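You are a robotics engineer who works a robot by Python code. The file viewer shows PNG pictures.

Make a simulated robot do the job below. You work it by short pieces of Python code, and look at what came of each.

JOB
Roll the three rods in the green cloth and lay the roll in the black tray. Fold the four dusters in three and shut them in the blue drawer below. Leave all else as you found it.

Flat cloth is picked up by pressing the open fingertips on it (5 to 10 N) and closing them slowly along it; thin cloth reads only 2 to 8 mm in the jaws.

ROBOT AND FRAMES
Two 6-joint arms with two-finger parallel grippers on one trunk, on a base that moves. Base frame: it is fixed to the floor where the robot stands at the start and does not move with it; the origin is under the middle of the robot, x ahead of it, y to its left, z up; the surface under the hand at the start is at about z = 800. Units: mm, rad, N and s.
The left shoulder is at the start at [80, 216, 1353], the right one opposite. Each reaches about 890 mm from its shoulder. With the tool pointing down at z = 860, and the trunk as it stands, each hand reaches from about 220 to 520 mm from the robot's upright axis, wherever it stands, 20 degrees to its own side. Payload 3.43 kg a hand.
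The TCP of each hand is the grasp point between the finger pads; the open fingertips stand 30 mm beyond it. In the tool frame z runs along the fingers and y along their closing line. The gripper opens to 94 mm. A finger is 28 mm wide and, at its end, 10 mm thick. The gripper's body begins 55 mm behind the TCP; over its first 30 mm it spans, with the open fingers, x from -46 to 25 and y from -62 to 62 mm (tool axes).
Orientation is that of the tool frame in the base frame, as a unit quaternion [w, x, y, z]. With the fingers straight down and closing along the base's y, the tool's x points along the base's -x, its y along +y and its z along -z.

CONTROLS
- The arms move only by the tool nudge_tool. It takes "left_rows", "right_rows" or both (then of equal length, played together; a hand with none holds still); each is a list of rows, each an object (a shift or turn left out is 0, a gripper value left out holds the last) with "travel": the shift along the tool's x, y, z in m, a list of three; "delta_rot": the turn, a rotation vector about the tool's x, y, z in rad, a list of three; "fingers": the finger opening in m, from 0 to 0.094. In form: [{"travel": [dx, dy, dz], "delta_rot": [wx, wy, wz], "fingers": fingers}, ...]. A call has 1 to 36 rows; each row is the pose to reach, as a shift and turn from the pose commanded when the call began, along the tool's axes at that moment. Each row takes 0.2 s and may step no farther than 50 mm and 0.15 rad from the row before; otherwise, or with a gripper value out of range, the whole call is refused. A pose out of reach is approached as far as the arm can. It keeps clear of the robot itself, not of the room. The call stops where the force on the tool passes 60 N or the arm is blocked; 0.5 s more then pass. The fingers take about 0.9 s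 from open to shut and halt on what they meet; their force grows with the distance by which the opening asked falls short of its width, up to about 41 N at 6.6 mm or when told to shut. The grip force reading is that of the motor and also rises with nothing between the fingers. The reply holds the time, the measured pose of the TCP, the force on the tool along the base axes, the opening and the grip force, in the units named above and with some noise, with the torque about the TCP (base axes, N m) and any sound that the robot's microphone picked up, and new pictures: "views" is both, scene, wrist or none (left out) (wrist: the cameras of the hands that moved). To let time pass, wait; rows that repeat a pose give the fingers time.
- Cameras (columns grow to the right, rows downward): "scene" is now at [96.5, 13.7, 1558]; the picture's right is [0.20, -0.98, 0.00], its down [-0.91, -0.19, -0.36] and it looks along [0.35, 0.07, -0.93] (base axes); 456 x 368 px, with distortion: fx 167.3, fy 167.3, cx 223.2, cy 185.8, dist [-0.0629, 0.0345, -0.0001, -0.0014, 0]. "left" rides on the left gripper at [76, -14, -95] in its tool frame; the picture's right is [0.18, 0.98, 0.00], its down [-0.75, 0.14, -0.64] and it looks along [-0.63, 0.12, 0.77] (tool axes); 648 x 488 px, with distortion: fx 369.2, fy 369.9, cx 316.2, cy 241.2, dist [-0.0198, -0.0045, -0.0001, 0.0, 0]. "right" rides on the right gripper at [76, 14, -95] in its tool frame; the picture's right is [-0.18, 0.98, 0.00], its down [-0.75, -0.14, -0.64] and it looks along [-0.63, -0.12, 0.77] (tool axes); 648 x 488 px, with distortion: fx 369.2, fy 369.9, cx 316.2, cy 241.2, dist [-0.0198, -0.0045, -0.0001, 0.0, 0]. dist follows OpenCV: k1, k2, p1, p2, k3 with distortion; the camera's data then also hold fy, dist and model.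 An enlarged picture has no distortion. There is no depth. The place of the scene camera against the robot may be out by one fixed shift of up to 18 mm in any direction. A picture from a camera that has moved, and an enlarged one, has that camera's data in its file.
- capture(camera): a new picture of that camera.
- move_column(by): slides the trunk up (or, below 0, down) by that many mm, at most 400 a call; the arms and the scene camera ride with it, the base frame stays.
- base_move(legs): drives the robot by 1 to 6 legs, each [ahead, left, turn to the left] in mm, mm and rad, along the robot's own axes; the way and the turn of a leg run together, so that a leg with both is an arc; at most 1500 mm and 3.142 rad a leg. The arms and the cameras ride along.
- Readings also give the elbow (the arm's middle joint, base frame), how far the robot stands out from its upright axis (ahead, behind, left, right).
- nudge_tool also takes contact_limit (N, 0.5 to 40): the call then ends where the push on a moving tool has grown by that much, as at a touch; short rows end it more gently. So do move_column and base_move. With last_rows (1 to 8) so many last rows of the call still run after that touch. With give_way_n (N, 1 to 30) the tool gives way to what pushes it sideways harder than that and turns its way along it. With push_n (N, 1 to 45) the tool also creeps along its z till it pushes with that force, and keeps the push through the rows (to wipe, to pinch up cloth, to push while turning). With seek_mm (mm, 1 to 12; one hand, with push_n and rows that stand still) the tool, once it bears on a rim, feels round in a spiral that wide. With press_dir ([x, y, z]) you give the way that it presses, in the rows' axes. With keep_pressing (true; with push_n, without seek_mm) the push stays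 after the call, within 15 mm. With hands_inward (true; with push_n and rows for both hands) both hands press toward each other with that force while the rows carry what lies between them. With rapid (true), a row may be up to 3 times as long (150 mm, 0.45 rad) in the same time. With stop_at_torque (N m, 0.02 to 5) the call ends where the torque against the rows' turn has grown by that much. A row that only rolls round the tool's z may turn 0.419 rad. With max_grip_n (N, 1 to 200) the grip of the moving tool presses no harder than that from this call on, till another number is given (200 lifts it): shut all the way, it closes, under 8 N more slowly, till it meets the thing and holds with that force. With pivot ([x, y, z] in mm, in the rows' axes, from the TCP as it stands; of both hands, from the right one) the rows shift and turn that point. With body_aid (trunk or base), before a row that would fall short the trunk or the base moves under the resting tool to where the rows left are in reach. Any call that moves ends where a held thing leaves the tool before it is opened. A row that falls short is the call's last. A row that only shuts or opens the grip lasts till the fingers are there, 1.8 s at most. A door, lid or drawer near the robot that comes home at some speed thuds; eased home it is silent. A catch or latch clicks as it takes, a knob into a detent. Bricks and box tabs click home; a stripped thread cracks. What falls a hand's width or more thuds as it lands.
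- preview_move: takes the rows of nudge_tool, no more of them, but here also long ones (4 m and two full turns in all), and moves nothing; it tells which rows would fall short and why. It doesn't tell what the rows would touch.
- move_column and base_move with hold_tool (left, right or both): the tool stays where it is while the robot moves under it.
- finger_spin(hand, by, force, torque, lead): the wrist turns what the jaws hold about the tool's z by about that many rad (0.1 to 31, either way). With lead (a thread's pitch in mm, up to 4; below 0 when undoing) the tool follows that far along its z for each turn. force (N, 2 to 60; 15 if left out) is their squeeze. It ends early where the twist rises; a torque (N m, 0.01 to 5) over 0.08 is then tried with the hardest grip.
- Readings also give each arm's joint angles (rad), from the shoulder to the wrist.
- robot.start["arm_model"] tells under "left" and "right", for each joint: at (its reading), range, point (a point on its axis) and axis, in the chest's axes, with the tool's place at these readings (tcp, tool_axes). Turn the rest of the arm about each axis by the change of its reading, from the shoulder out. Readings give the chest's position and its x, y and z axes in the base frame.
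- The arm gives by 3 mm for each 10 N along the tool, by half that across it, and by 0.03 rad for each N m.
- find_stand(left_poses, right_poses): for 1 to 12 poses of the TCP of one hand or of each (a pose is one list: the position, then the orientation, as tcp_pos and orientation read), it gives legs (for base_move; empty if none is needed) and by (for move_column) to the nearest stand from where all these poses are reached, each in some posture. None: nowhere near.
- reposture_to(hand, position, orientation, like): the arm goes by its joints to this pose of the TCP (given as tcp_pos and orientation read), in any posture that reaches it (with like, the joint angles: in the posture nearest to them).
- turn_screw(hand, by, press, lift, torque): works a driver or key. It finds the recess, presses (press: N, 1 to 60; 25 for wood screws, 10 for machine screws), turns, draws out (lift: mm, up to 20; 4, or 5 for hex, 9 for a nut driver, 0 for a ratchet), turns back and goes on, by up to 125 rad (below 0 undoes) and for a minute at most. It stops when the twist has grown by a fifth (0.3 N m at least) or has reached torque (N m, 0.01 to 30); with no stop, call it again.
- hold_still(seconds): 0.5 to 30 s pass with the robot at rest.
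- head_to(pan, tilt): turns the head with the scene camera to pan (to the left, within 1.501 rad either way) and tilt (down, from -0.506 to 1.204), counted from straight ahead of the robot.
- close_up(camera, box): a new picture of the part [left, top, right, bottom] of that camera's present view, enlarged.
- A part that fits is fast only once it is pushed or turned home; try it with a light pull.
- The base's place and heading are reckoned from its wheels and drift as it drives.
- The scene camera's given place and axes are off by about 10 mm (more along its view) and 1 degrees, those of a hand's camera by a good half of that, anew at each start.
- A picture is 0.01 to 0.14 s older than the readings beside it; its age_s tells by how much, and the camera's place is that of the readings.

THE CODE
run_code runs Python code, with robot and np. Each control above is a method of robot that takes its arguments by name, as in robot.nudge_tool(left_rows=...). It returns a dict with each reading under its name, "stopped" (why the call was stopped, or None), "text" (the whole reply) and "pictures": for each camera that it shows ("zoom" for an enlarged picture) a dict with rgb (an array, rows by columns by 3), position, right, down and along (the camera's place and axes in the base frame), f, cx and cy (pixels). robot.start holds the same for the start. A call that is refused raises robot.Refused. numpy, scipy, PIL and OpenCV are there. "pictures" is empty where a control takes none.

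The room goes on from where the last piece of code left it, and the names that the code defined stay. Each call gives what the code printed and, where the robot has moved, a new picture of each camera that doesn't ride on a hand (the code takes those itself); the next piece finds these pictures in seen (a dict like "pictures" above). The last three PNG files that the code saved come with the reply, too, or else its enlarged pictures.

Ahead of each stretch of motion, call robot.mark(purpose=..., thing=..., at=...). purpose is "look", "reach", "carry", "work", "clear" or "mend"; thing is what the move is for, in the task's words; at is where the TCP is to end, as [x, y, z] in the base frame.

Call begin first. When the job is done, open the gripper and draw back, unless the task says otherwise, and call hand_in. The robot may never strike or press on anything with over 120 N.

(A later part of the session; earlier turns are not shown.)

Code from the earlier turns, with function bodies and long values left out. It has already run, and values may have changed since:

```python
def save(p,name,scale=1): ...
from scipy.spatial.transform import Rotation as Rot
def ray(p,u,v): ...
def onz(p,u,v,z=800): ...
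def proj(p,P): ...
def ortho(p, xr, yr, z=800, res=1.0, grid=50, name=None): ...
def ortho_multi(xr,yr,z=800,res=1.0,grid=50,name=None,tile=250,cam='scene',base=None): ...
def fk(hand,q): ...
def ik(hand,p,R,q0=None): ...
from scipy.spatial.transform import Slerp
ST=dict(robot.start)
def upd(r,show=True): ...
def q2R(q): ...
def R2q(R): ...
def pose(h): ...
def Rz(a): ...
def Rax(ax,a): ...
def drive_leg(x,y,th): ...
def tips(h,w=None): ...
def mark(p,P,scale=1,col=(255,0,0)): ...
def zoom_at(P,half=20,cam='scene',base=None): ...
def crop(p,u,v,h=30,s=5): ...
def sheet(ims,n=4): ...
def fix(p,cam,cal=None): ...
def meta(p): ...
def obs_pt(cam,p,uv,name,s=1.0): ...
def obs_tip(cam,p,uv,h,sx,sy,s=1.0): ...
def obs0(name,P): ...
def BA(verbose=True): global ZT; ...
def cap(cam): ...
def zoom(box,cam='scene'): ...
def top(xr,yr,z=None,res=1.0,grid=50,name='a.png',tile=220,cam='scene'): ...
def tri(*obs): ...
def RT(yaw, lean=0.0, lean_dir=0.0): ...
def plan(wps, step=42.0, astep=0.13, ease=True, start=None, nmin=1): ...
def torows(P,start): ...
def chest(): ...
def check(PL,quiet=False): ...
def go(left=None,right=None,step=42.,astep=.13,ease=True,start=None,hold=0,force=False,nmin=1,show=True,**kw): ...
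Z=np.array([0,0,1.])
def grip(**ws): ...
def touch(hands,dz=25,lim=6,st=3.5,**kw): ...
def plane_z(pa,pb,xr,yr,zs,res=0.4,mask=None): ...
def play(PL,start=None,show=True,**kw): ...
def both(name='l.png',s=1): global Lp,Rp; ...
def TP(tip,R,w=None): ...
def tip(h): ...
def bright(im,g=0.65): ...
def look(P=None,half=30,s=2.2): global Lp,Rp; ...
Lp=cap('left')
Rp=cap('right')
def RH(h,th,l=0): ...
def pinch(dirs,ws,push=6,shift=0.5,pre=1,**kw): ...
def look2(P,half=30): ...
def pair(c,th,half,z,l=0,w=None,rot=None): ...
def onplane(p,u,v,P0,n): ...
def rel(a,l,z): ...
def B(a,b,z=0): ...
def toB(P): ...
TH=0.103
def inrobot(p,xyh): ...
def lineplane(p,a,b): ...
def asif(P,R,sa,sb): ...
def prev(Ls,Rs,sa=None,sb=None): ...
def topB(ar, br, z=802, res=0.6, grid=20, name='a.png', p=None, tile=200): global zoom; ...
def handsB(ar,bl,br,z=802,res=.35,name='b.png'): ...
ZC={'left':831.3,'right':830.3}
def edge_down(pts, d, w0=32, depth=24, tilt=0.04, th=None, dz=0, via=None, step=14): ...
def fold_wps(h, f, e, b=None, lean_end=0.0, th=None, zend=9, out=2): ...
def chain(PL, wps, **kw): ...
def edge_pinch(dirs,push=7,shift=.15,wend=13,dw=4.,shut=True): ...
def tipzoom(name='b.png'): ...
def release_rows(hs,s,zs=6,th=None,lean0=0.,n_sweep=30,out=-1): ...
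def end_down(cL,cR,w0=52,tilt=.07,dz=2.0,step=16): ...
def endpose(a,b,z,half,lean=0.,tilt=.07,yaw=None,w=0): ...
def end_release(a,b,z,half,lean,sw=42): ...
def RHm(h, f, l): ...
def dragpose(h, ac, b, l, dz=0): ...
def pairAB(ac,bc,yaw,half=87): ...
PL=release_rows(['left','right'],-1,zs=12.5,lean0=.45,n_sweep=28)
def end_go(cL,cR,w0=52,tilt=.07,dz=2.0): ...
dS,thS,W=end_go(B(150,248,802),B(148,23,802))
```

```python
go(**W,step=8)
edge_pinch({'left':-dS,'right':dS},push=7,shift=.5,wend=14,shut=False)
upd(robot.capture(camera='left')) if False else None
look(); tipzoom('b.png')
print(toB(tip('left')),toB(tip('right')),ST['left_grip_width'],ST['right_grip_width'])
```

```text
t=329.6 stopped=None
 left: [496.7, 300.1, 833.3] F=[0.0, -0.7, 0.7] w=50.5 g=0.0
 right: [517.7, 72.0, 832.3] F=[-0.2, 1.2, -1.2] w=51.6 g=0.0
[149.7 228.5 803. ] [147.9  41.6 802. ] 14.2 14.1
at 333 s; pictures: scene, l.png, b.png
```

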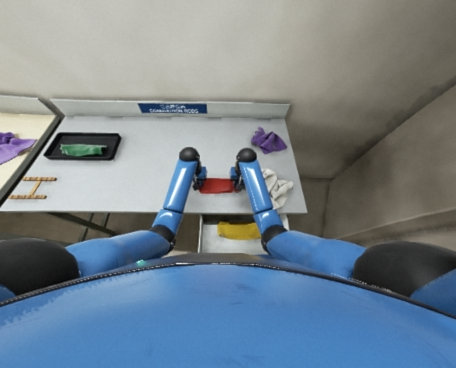

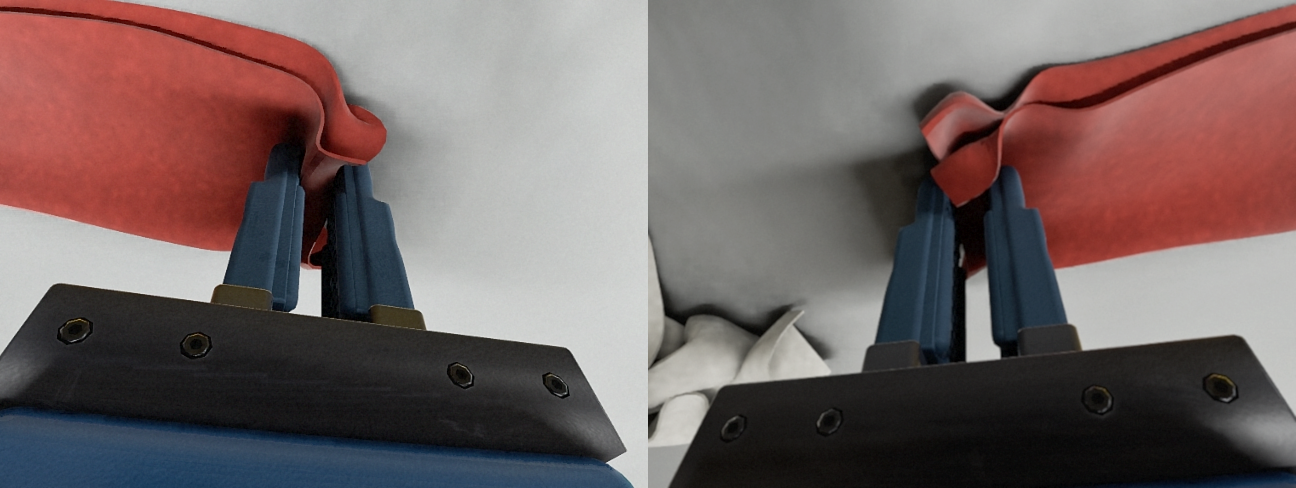

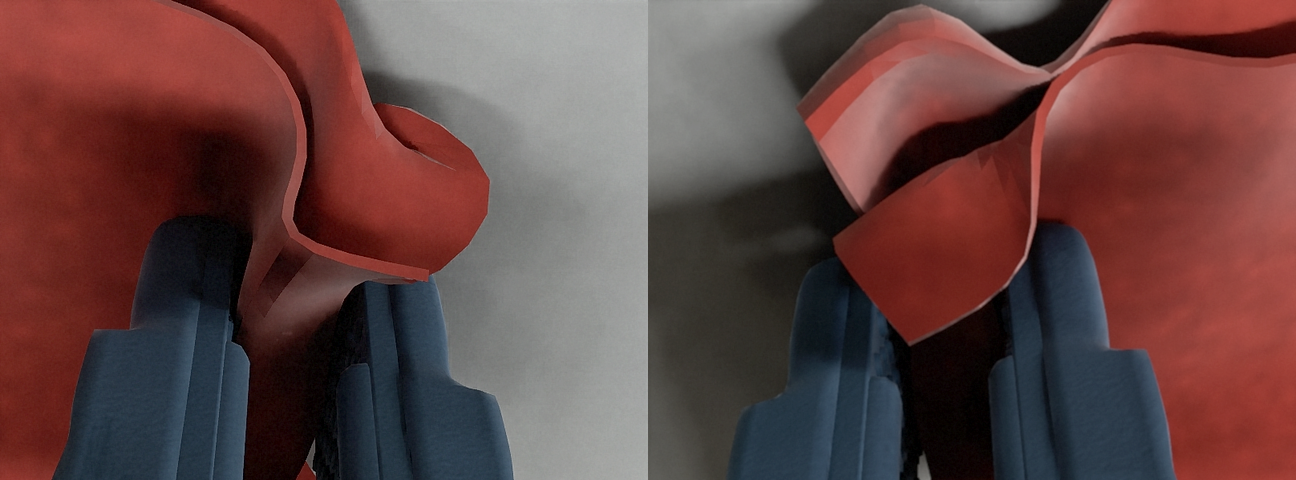

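```python
grip(left=0,right=0,max_grip_n=15)
pL,RL=pose('left'); pR,RR=pose('right')
robot.mark(purpose="carry", thing="red duster", at=[float(x) for x in B(-40,100,690)])
go(left=[(pL+Z*35+dS*2,RL,0)],right=[(pR+Z*35-dS*2,RR,0)],step=16)
look(); z=zoom([175,150,255,215]); save(bright(z['rgb'],.8),'a.png',1.6)
print(toB(tip('left')),toB(tip('right')))
```

```text
t=333.9 stopped=None
 left: [498.7, 280.2, 833.0] F=[-0.3, 2.3, 5.8] w=13.3 g=11.9
 right: [516.7, 91.4, 832.0] F=[-1.0, -0.1, 6.9] w=13.3 g=12.2
t=335.2 stopped=None
 left: [499.0, 282.6, 864.8] F=[0.3, -0.4, -0.6] w=13.0 g=12.4
 right: [516.7, 89.3, 862.7] F=[-1.0, 1.2, -0.3] w=12.4 g=12.8
[150.4 230.2 834.9] [147.9  40.4 832.8]
at 335 s; pictures: scene, l.png, a.png
```

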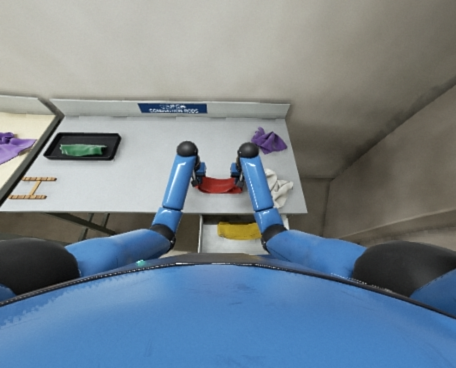

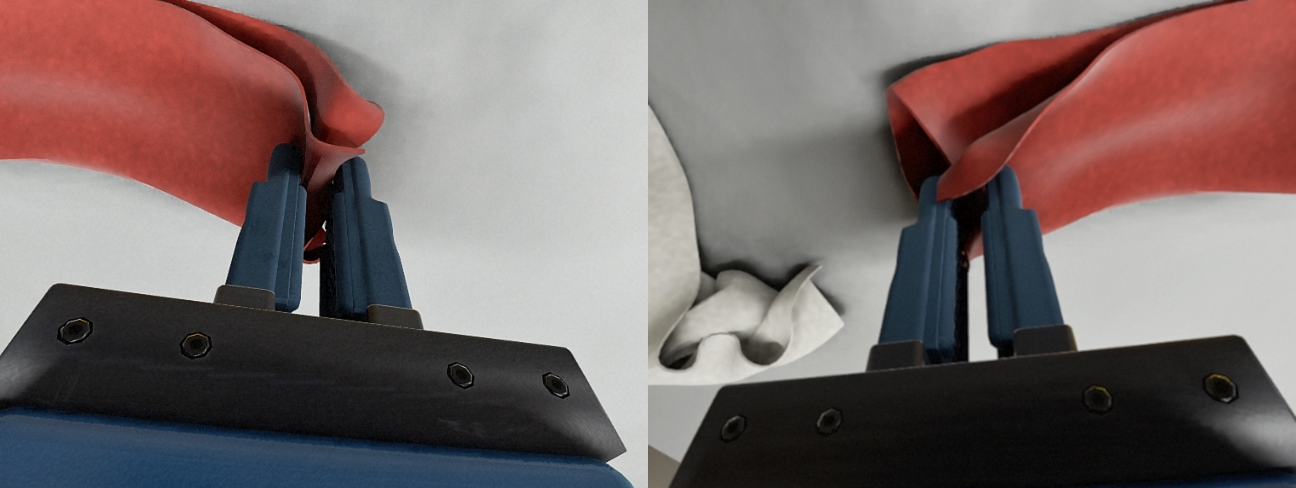

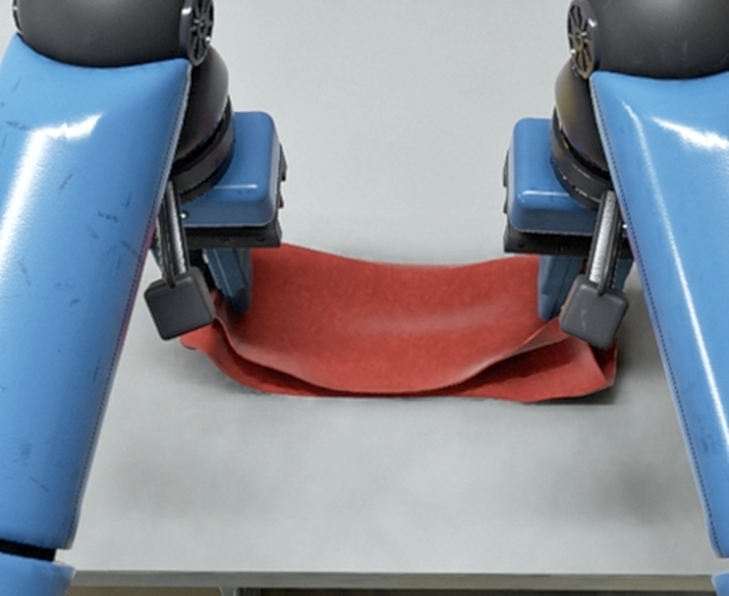

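```python
a=zoom([230,70,430,290],'left'); b=zoom([220,70,420,290],'right')
print(a['rgb'].shape); save(bright(np.hstack([a['rgb'],b['rgb']]),.6),'b.png')
```

```text
(488, 648, 3)
at 335 s; pictures: b.png
```

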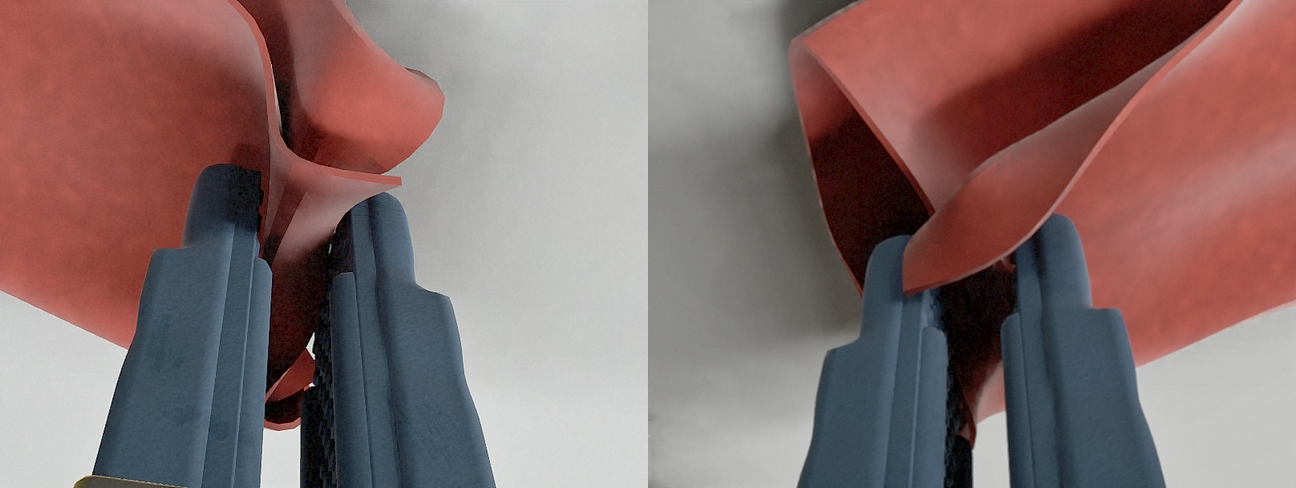

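```python
half=99.
S=[endpose(60,125,845,98.5,0.03),endpose(-58,70,843,half,0.05),endpose(-80,14,780,half,0.08),endpose(-56,9,722,half,0.15),endpose(-43,9,700,half,0.16)]
go(left=[s['left'] for s in S],right=[s['right'] for s in S],step=30)
look()
z=zoom([190,200,290,265]); save(bright(z['rgb'],.8),'b.png',1.6)
```

```text
t=338.8 stopped=None
 left: [313.7, 141.8, 729.9] F=[-0.4, 0.2, 0.0] w=13.0 g=11.9
 right: [334.9, -60.8, 729.6] F=[-1.7, 1.4, -0.2] w=12.4 g=13.9
at 339 s; pictures: scene, l.png, b.png
```

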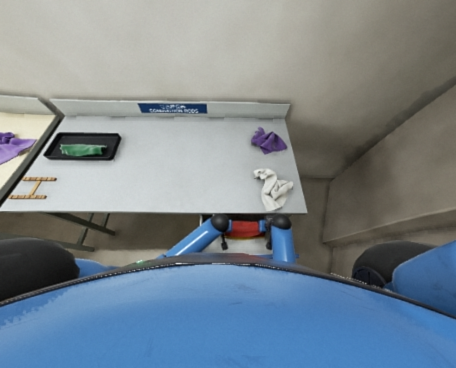

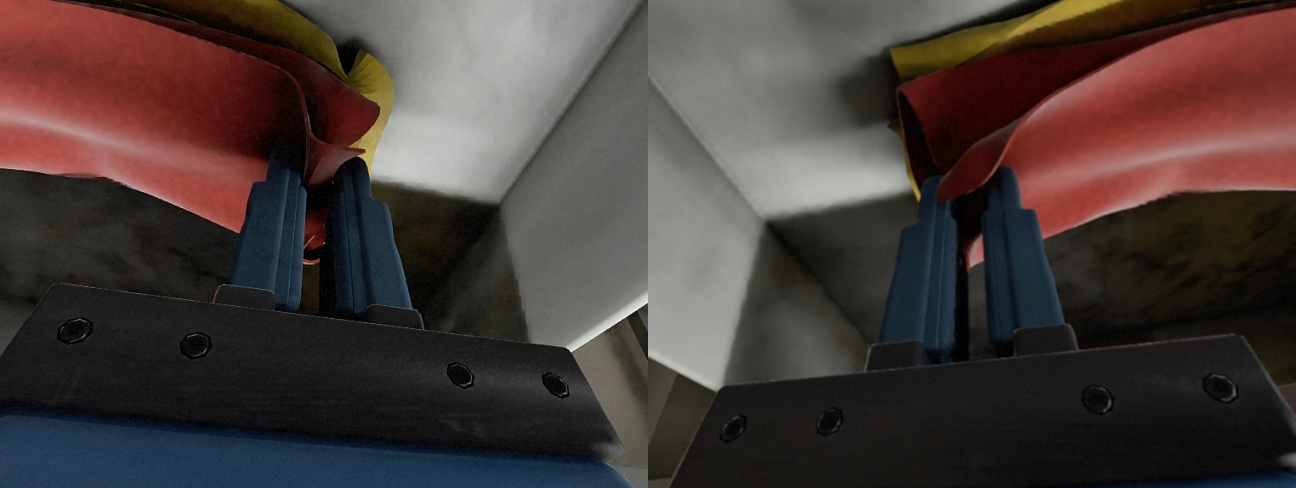

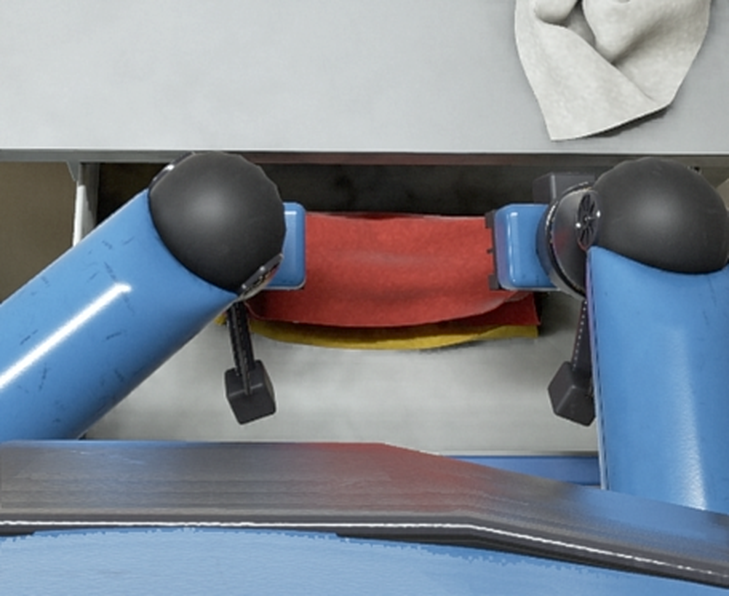

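```python
half=103.
S=[endpose(-42,9,680,101.5,0.16),endpose(-40,9,661,half,0.16)]
go(left=[s['left'] for s in S],right=[s['right'] for s in S],step=12)
look(); save(bright(np.hstack([Lp['rgb'],Rp['rgb']]),.7),'c.png')
robot.mark(purpose="clear", thing="red duster", at=[float(x) for x in B(-55,140,740)])
PL=end_release(-40,9,661,half,.16,sw=34)
S=[endpose(-52,9,712,half+34,.16,0,w=38)]
PL=chain(PL,{h:[s[h] for s in S] for h in PL},step=25)
print(check(PL)); play(PL)
look()
z=zoom([190,200,290,265]); save(bright(z['rgb'],.8),'b.png',1.6)
```

```text
t=340.4 stopped=None
 left: [317.6, 143.5, 690.8] F=[-1.1, -3.0, 1.1] w=13.2 g=13.0
 right: [339.2, -63.9, 690.7] F=[-1.9, 5.4, -0.6] w=12.7 g=13.9
True
t=342.9 stopped=None
 left: [301.5, 177.1, 740.9] F=[1.0, -0.6, -2.3] w=39.2 g=0.1
 right: [330.4, -98.0, 741.7] F=[-0.9, 0.8, -2.2] w=38.3 g=0.0
at 343 s; pictures: scene, c.png, l.png, b.png
```

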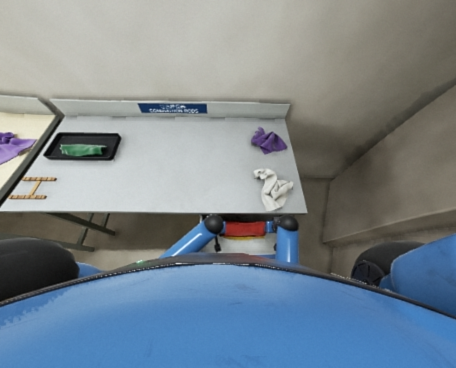

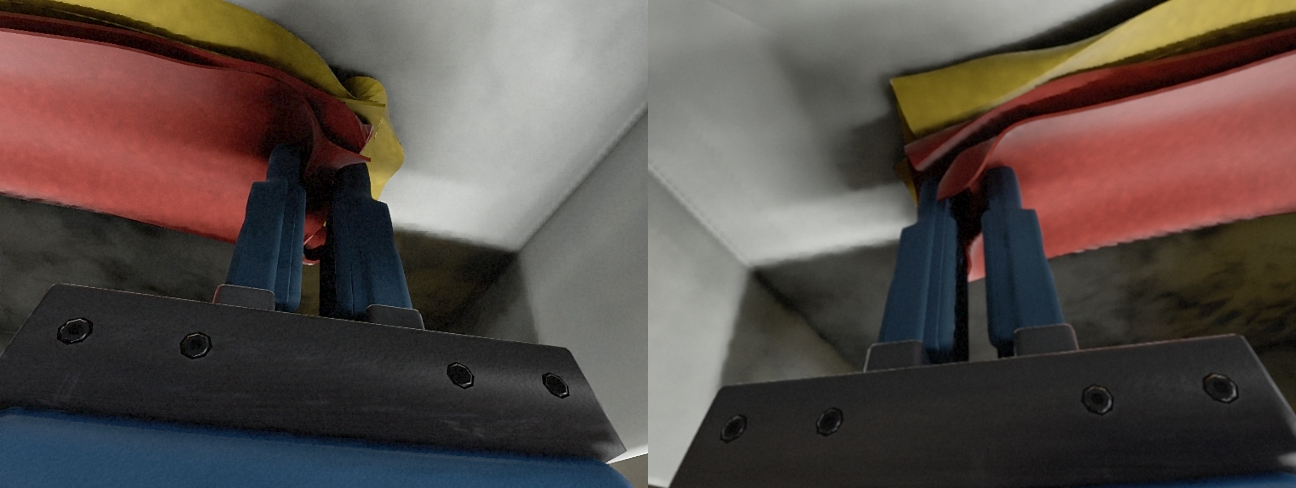

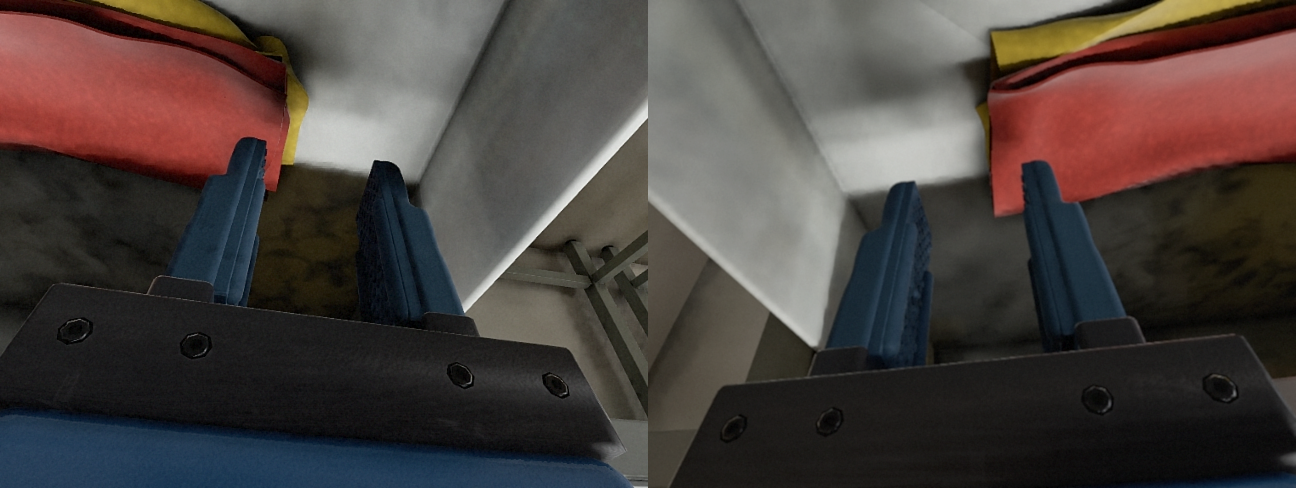

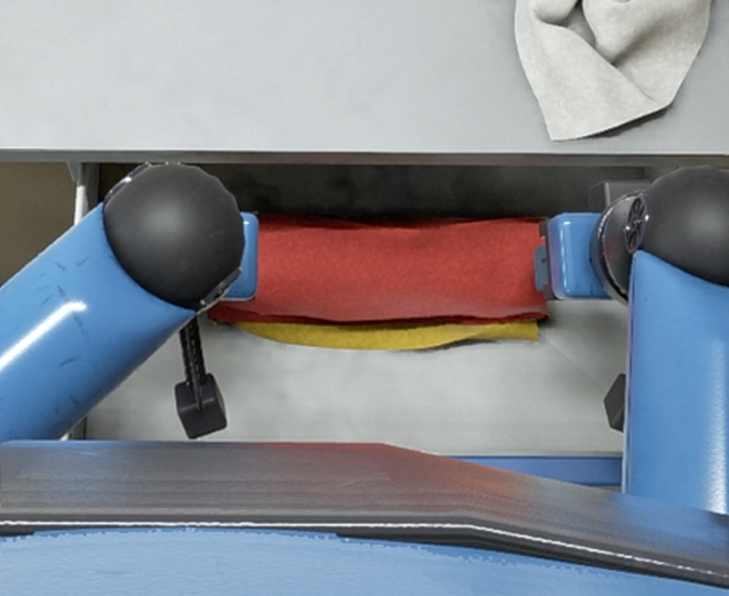

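```python
handsB((-130,40),(0,180),(-160,20),z=662,res=.3,name='c.png')
a=topB((-10,280),(-300,-10),z=806,res=.3,grid=20,name='a.png',tile=150)
a=topB((320,600),(-300,-10),z=806,res=.3,grid=20,name='b.png',tile=150)
```

```text
at 343 s; pictures: c.png, a.png, b.png
```

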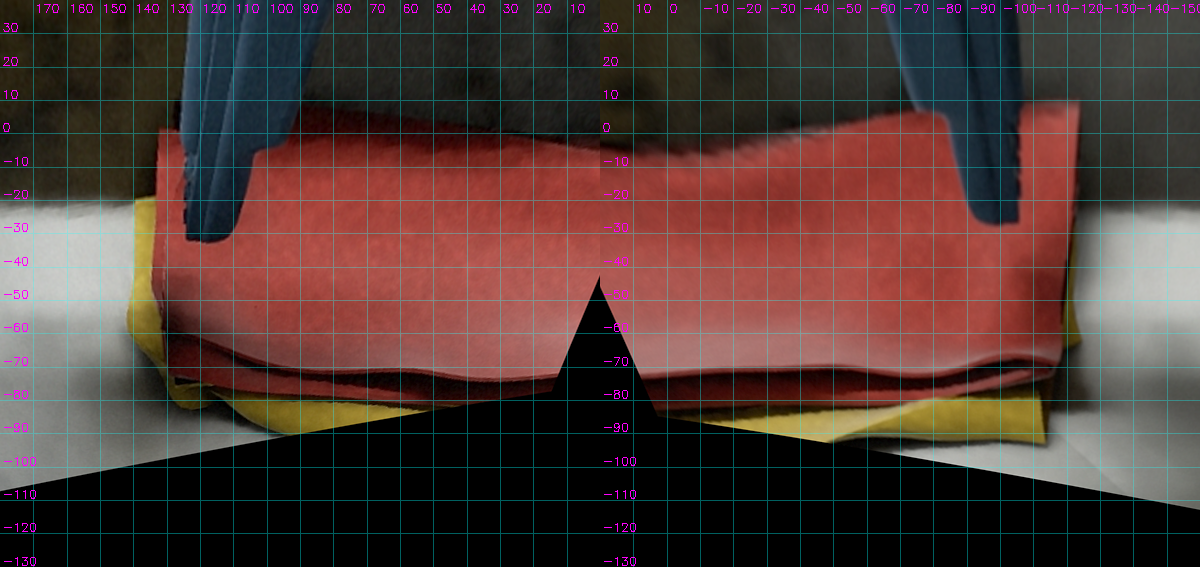

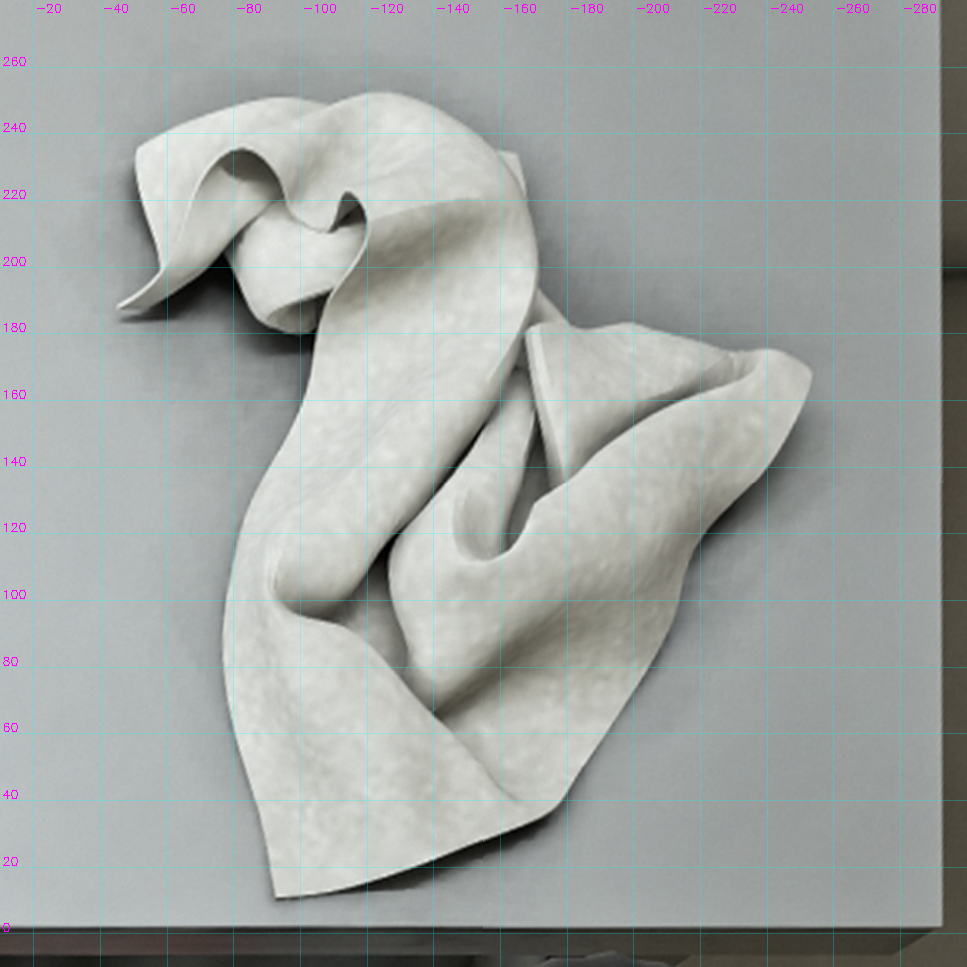

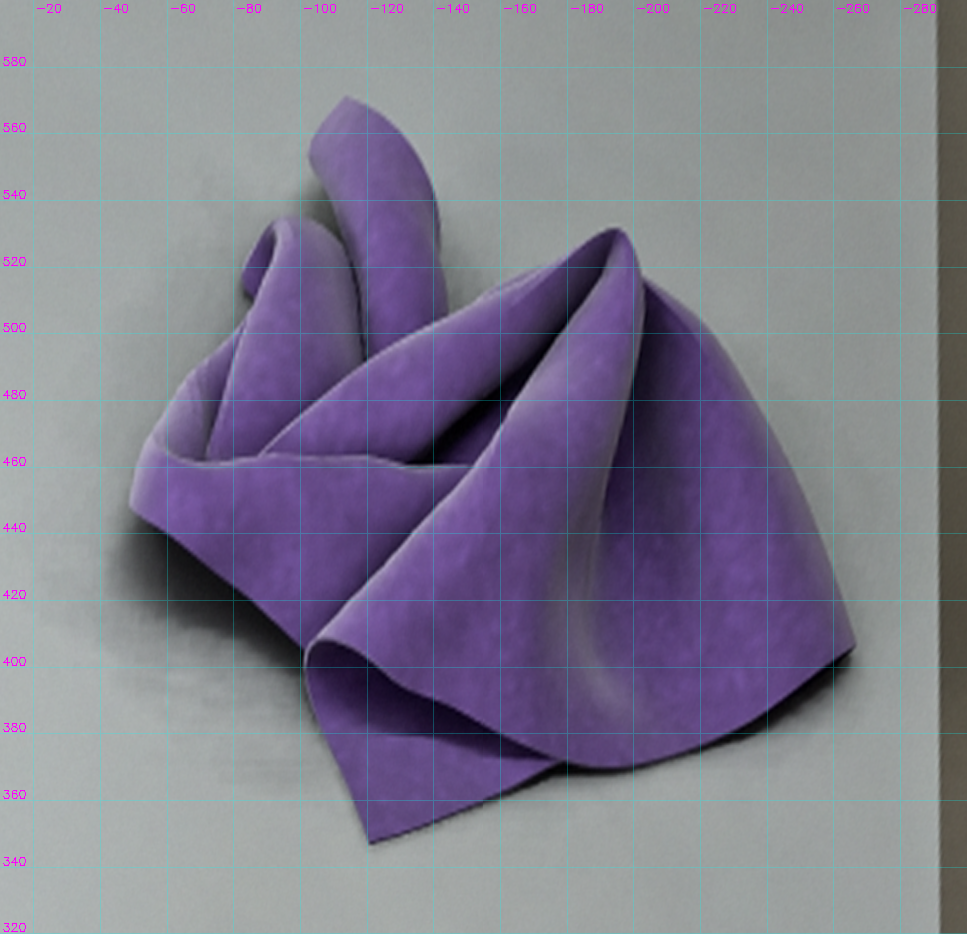

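```python
W={'left':[TP(B(-68,144,785),RT(TH,.1,TH),38),TP(B(-45,140,846),RHm('left',.25,.08),38),TP(B(165,30,868),RT(TH-1.35,.35,TH-.9),40)],
   'right':[TP(B(-68,-126,785),RT(TH,.1,TH),38),TP(B(-45,-124,846),RT(TH,.14,TH),38),TP(B(25,-120,866),RT(TH,.3,TH),40)]}
robot.mark(purpose="reach", thing="white duster", at=[float(x) for x in B(35,-112,832)])
go(**W,step=38)
look()
```

```text
t=346.2 stopped=None
 left: [528.2, 90.2, 896.1] F=[-1.7, -0.4, -0.2] w=39.2 g=0.1
 right: [401.6, -81.7, 895.0] F=[-0.4, 1.0, -1.2] w=38.3 g=0.0
at 346 s; pictures: scene, l.png
```

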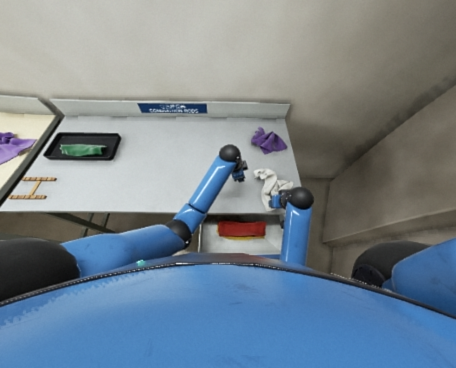

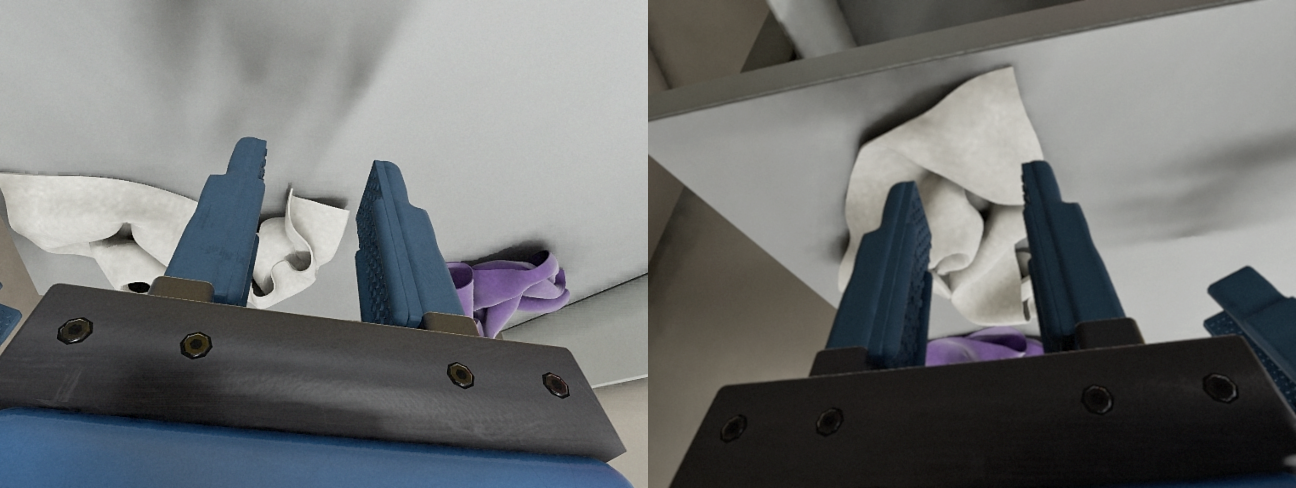

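```python
def up(a): return np.ascontiguousarray(a[::-1,::-1])
ZL1=zoom([230,170,380,320],'left'); ZL2=zoom([0,140,230,300],'left')
save(np.hstack([up(ZL1['rgb']),up(ZL2['rgb'])]),'a.png')
ZR1=zoom([170,50,420,250],'right'); ZR2=zoom([250,190,410,340],'right')
save(np.hstack([up(ZR1['rgb']),up(ZR2['rgb'])]),'b.png')
ZS=zoom([248,162,298,202]); save(ZS['rgb'],'c.png',2)
```

```text
at 346 s; pictures: a.png, b.png, c.png
```

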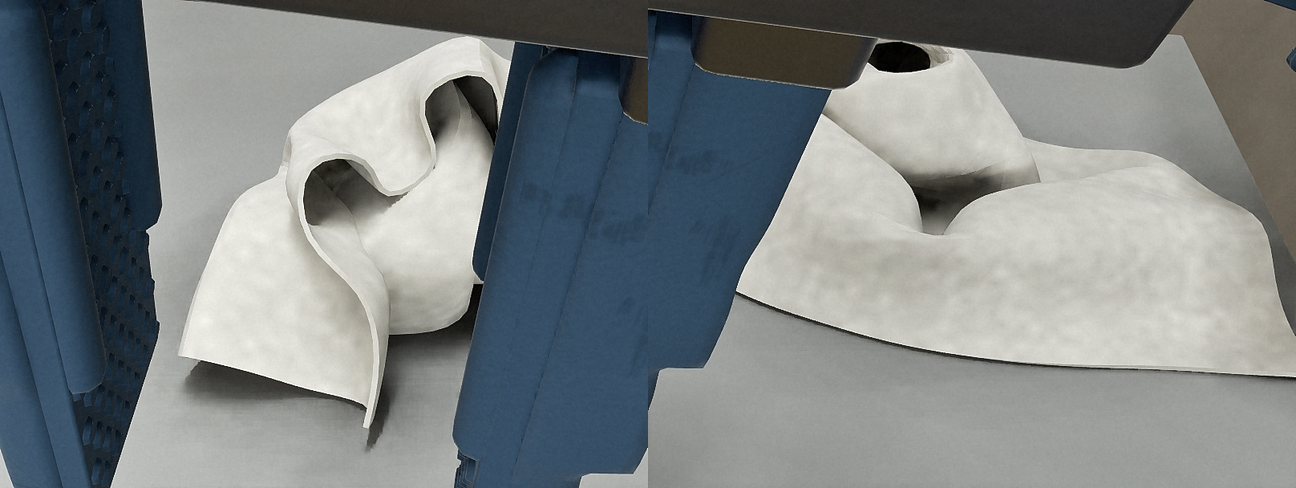

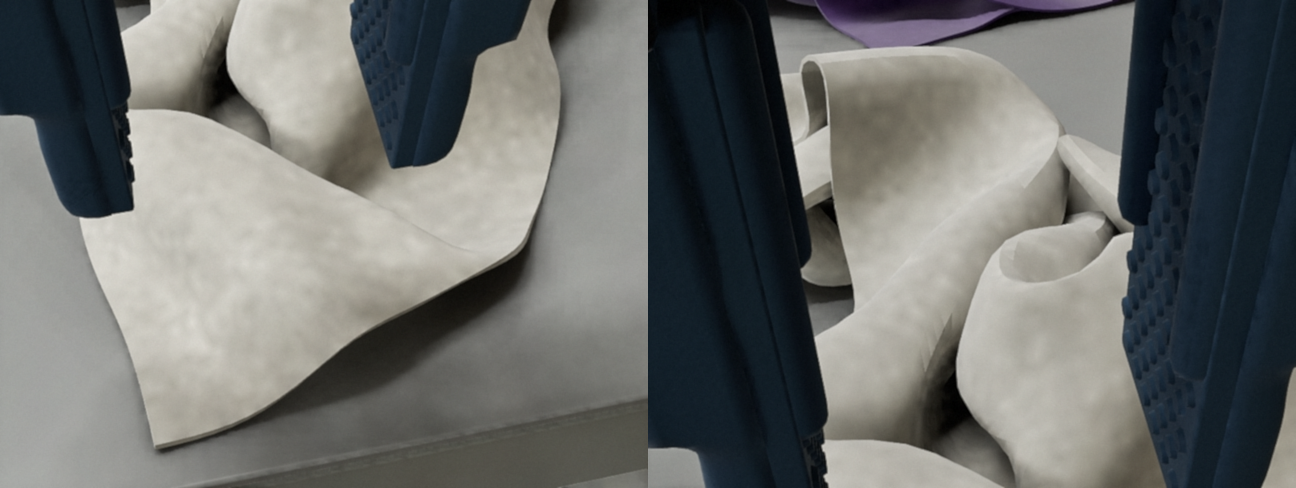

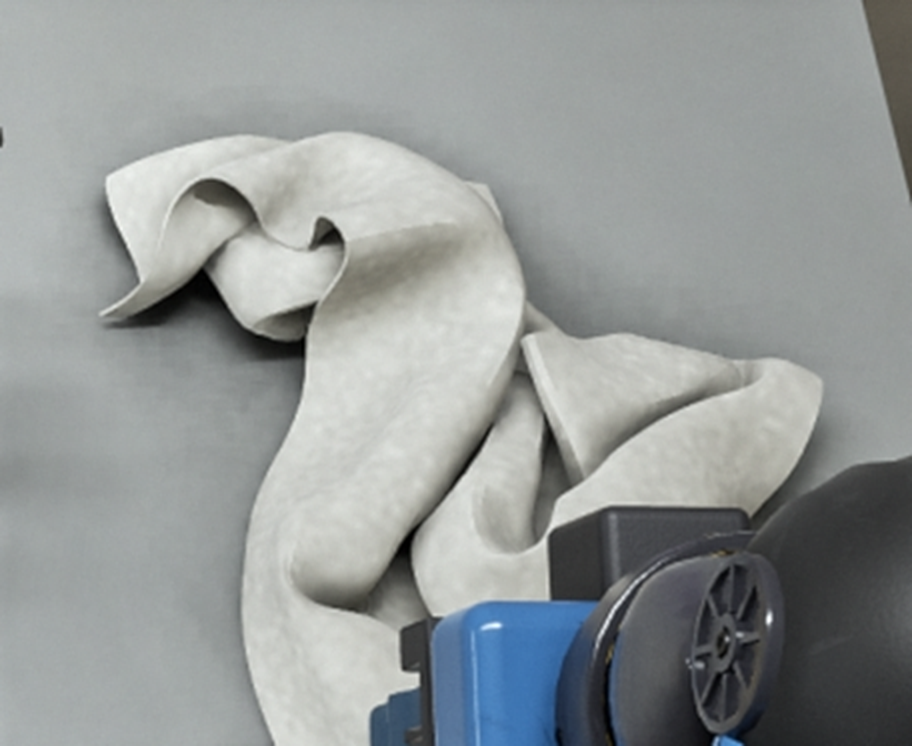

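```python
print(ZS['rgb'].shape,ZL1['rgb'].shape)
def un(p,u,v): H,W=p['rgb'].shape[:2]; return (W-1-u,H-1-v)
```

```text
(373, 456, 3) (488, 648, 3)
at 346 s; pictures: none, as the robot has not moved
```

```python
L={'tip':((368,428),(100,316)),'c233':((180,355),(106,180)),'wave1':((338,157),(213,180)),'trough':((395,194),(303,248)),'wave2':((462,76),(324,218))}
for k,(l,s) in L.items():
    P,e=tri((ZL1,*un(ZL1,*l)),(ZS,s[0]/2,s[1]/2)); print(k,toB(P),e)
P,e=tri((ZL1,*un(ZL1,462,76)),(ZR2,*un(ZR2,812-648,60))); print(toB(P),e)
P,e=tri((ZS,308/2,318/2),(ZR2,*un(ZR2,853-648,300))); print('foot',toB(P),e)
print('C1',toB(onz(ZR1,*un(ZR1,157,445),803)))
for q in [(120,330),(85,235),(260,412),(360,335),(520,255),(560,100)]: print(q,toB(onz(ZR1,*un(ZR1,*q),803)))
for q in [(1296,376),(1100,368),(950,352),(830,325),(737,292)]: print(q,toB(onz(ZL2,*un(ZL2,q[0]-648,q[1]),803)))
```

```text
tip [187.5 -45.1 808.1] [1.4, 1.4]
c233 [231.1 -49.  813.8] [1.8, 1.8]
wave1 [202.3 -69.3 855.9] [0.3, 0.3]
trough [ 199.5 -100.3  830.4] [2.8, 2.8]
wave2 [185.1 -96.5 864. ] [0.5, 0.5]
[ 186.4 -102.7  860.3] [0.8, 0.8]
foot [ 193.7 -106.9  791.4] [3.8, 3.8]
C1 [ 13.2 -96.5 803. ]
(120, 330) [ 40.5 -90.5 803. ]
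(85, 235) [ 69.6 -83.1 803. ]
(260, 412) [  15.9 -116.2  803. ]
(360, 335) [  28.8 -139.   803. ]
(520, 255) [  41.9 -178.8  803. ]
(560, 100) [  91.4 -211.2  803. ]
(1296, 376) [ 22.6 -92.1 803. ]
(1100, 368) [ 58.8 -82.4 803. ]
(950, 352) [ 88.  -78.1 803. ]
(830, 325) [113.4 -79.9 803. ]
(737, 292) [135.7 -86.3 803. ]
at 346 s; pictures: none, as the robot has not moved
```

```python
z=zoom([0,85,130,215]); save(bright(z['rgb'],.8),'a.png',2)
z=zoom([130,92,220,122]); save(bright(z['rgb'],.8),'b.png',2)
a=zoom([440,235,590,345],'left'); save(bright(up(a['rgb']),.7),'c.png',1.5)
```

```text
at 346 s; pictures: a.png, b.png, c.png
```

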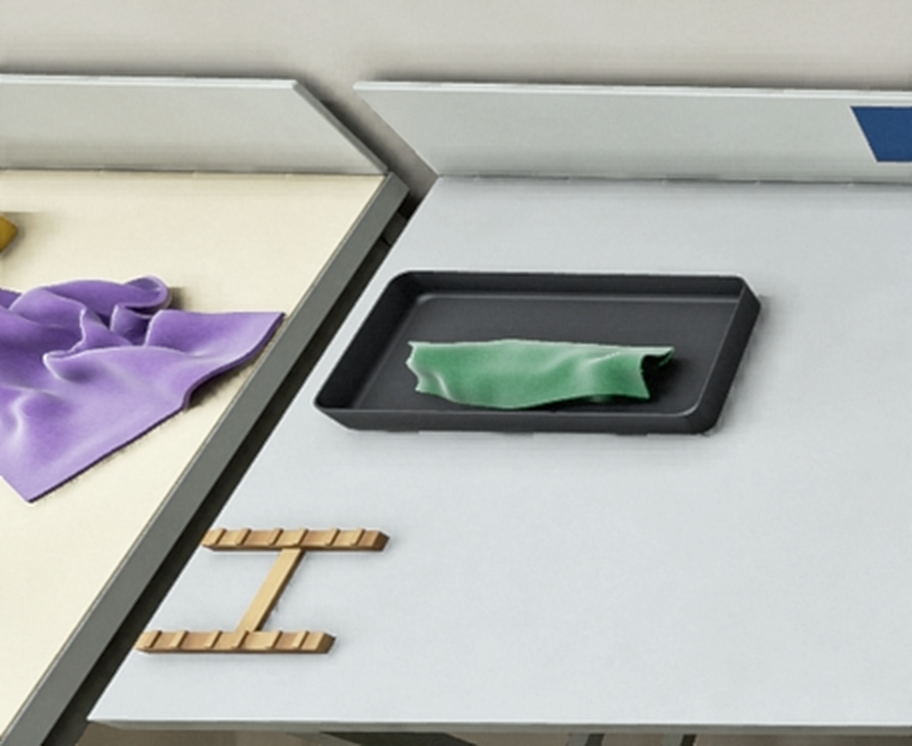

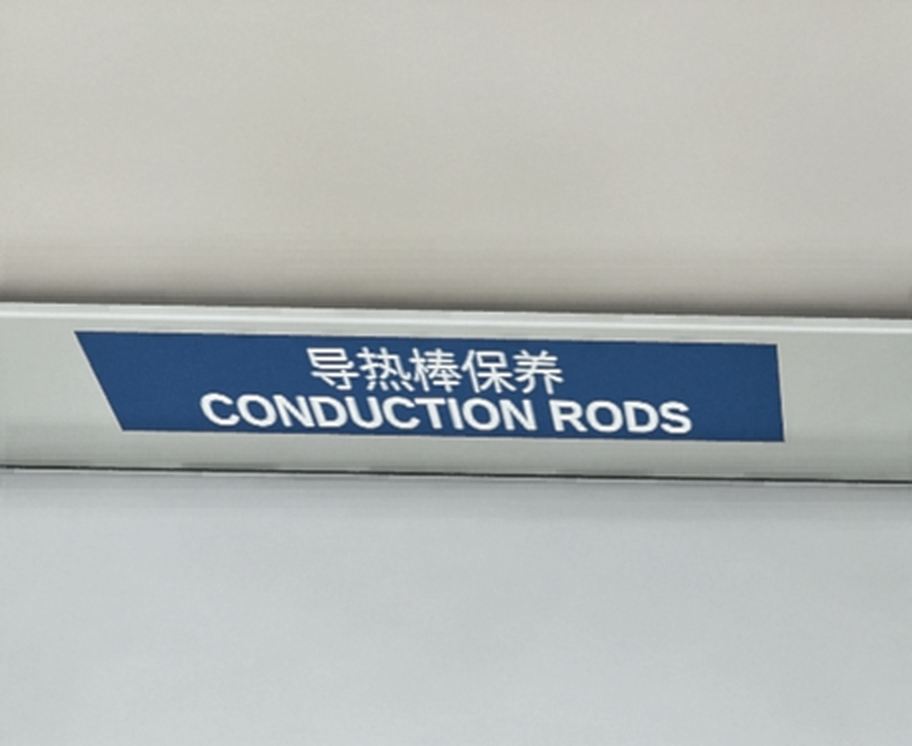

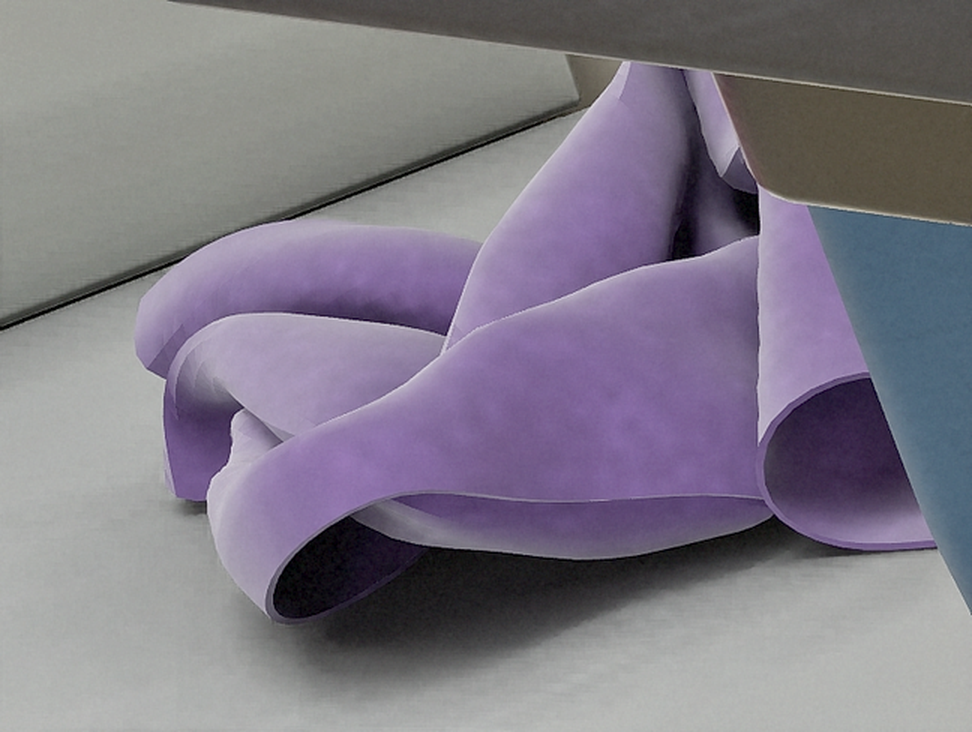

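```python
def Bv(a,b,z=0): return B(a,b,z)-B(0,0,0)
yR=TH+.26; dR=np.array([np.sin(yR),-np.cos(yR),0]); eR=B(48,-85.3,802); w0=44
RRp=RT(yR,.008,yR-np.pi/2); cR=eR*[1,1,0]+dR*(33-w0/2)
hL=TH-np.pi/4; RLp=RT(hL,.6,hL); hv=np.array([np.cos(hL),np.sin(hL),0]); tL=B(187.5,-45,813)+hv*16
W={'left':[TP(tL-RLp[:,2]*55,RLp,30),TP(tL-RLp[:,2]*40,RLp,28)],'right':[TP(cR+Z*840,RT(yR-.03,.03,TH),w0),TP(cR+Z*826,RRp,w0)]}
print(prev([w[:2] for w in W['left']]+[TP(tL,RLp)[:2]],[w[:2] for w in W['right']]+[TP(cR+Z*800,RRp)[:2]]))
go(**W,step=25)
look(); tipzoom('b.png')
```

```text
every row is in reach
t=348.1 stopped=None
 left: [545.5, 25.4, 870.7] F=[-2.2, 1.2, -1.5] w=29.1 g=0.0
 right: [433.5, -53.9, 855.4] F=[-1.2, 0.7, 0.2] w=44.3 g=0.1
at 348 s; pictures: scene, l.png, b.png
```

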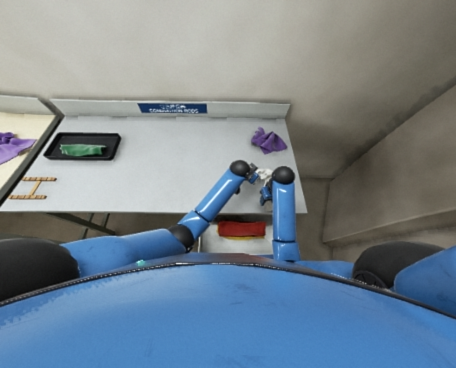

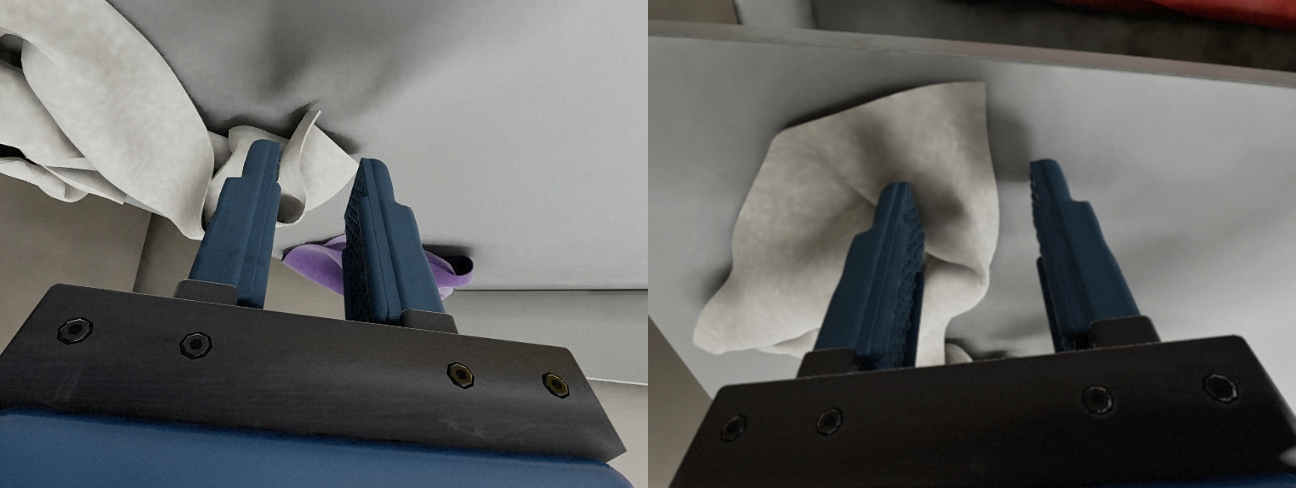

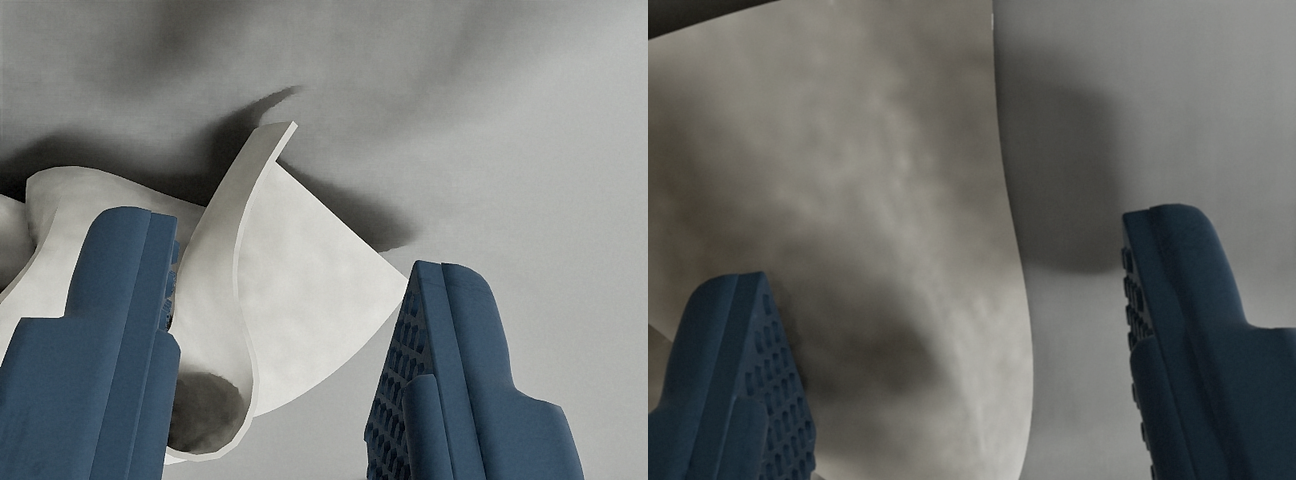

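```python
go(left=[TP(tL,RLp,28)],right=[TP(cR+Z*(ZC['right']-30+.8),RRp,w0)],step=12)
tipzoom('c.png')
grip(left=0,max_grip_n=20)
r=edge_pinch({'right':dR},push=7,shift=.15,shut=False)
grip(right=0,max_grip_n=20)
look(); tipzoom('b.png')
```

```text
t=349.6 stopped=None
 left: [564.2, 11.2, 838.3] F=[-1.6, 0.4, -0.4] w=29.1 g=0.0
 right: [434.2, -54.0, 832.1] F=[-1.6, 1.2, 0.7] w=44.3 g=0.1
t=351.2 stopped=None
 left: [564.7, 11.2, 837.7] F=[-1.3, 0.0, -0.4] w=1.8 g=37.5
 right: [434.3, -54.0, 831.8] F=[-2.1, 1.4, 2.3] w=44.3 g=0.3
t=362.8 stopped=None
 left: [564.4, 11.4, 838.7] F=[-1.0, -0.5, -0.5] w=1.9 g=20.6
 right: [435.9, -58.8, 831.8] F=[0.4, 0.5, 8.2] w=2.4 g=20.2
at 363 s; pictures: scene, c.png, l.png, b.png
```

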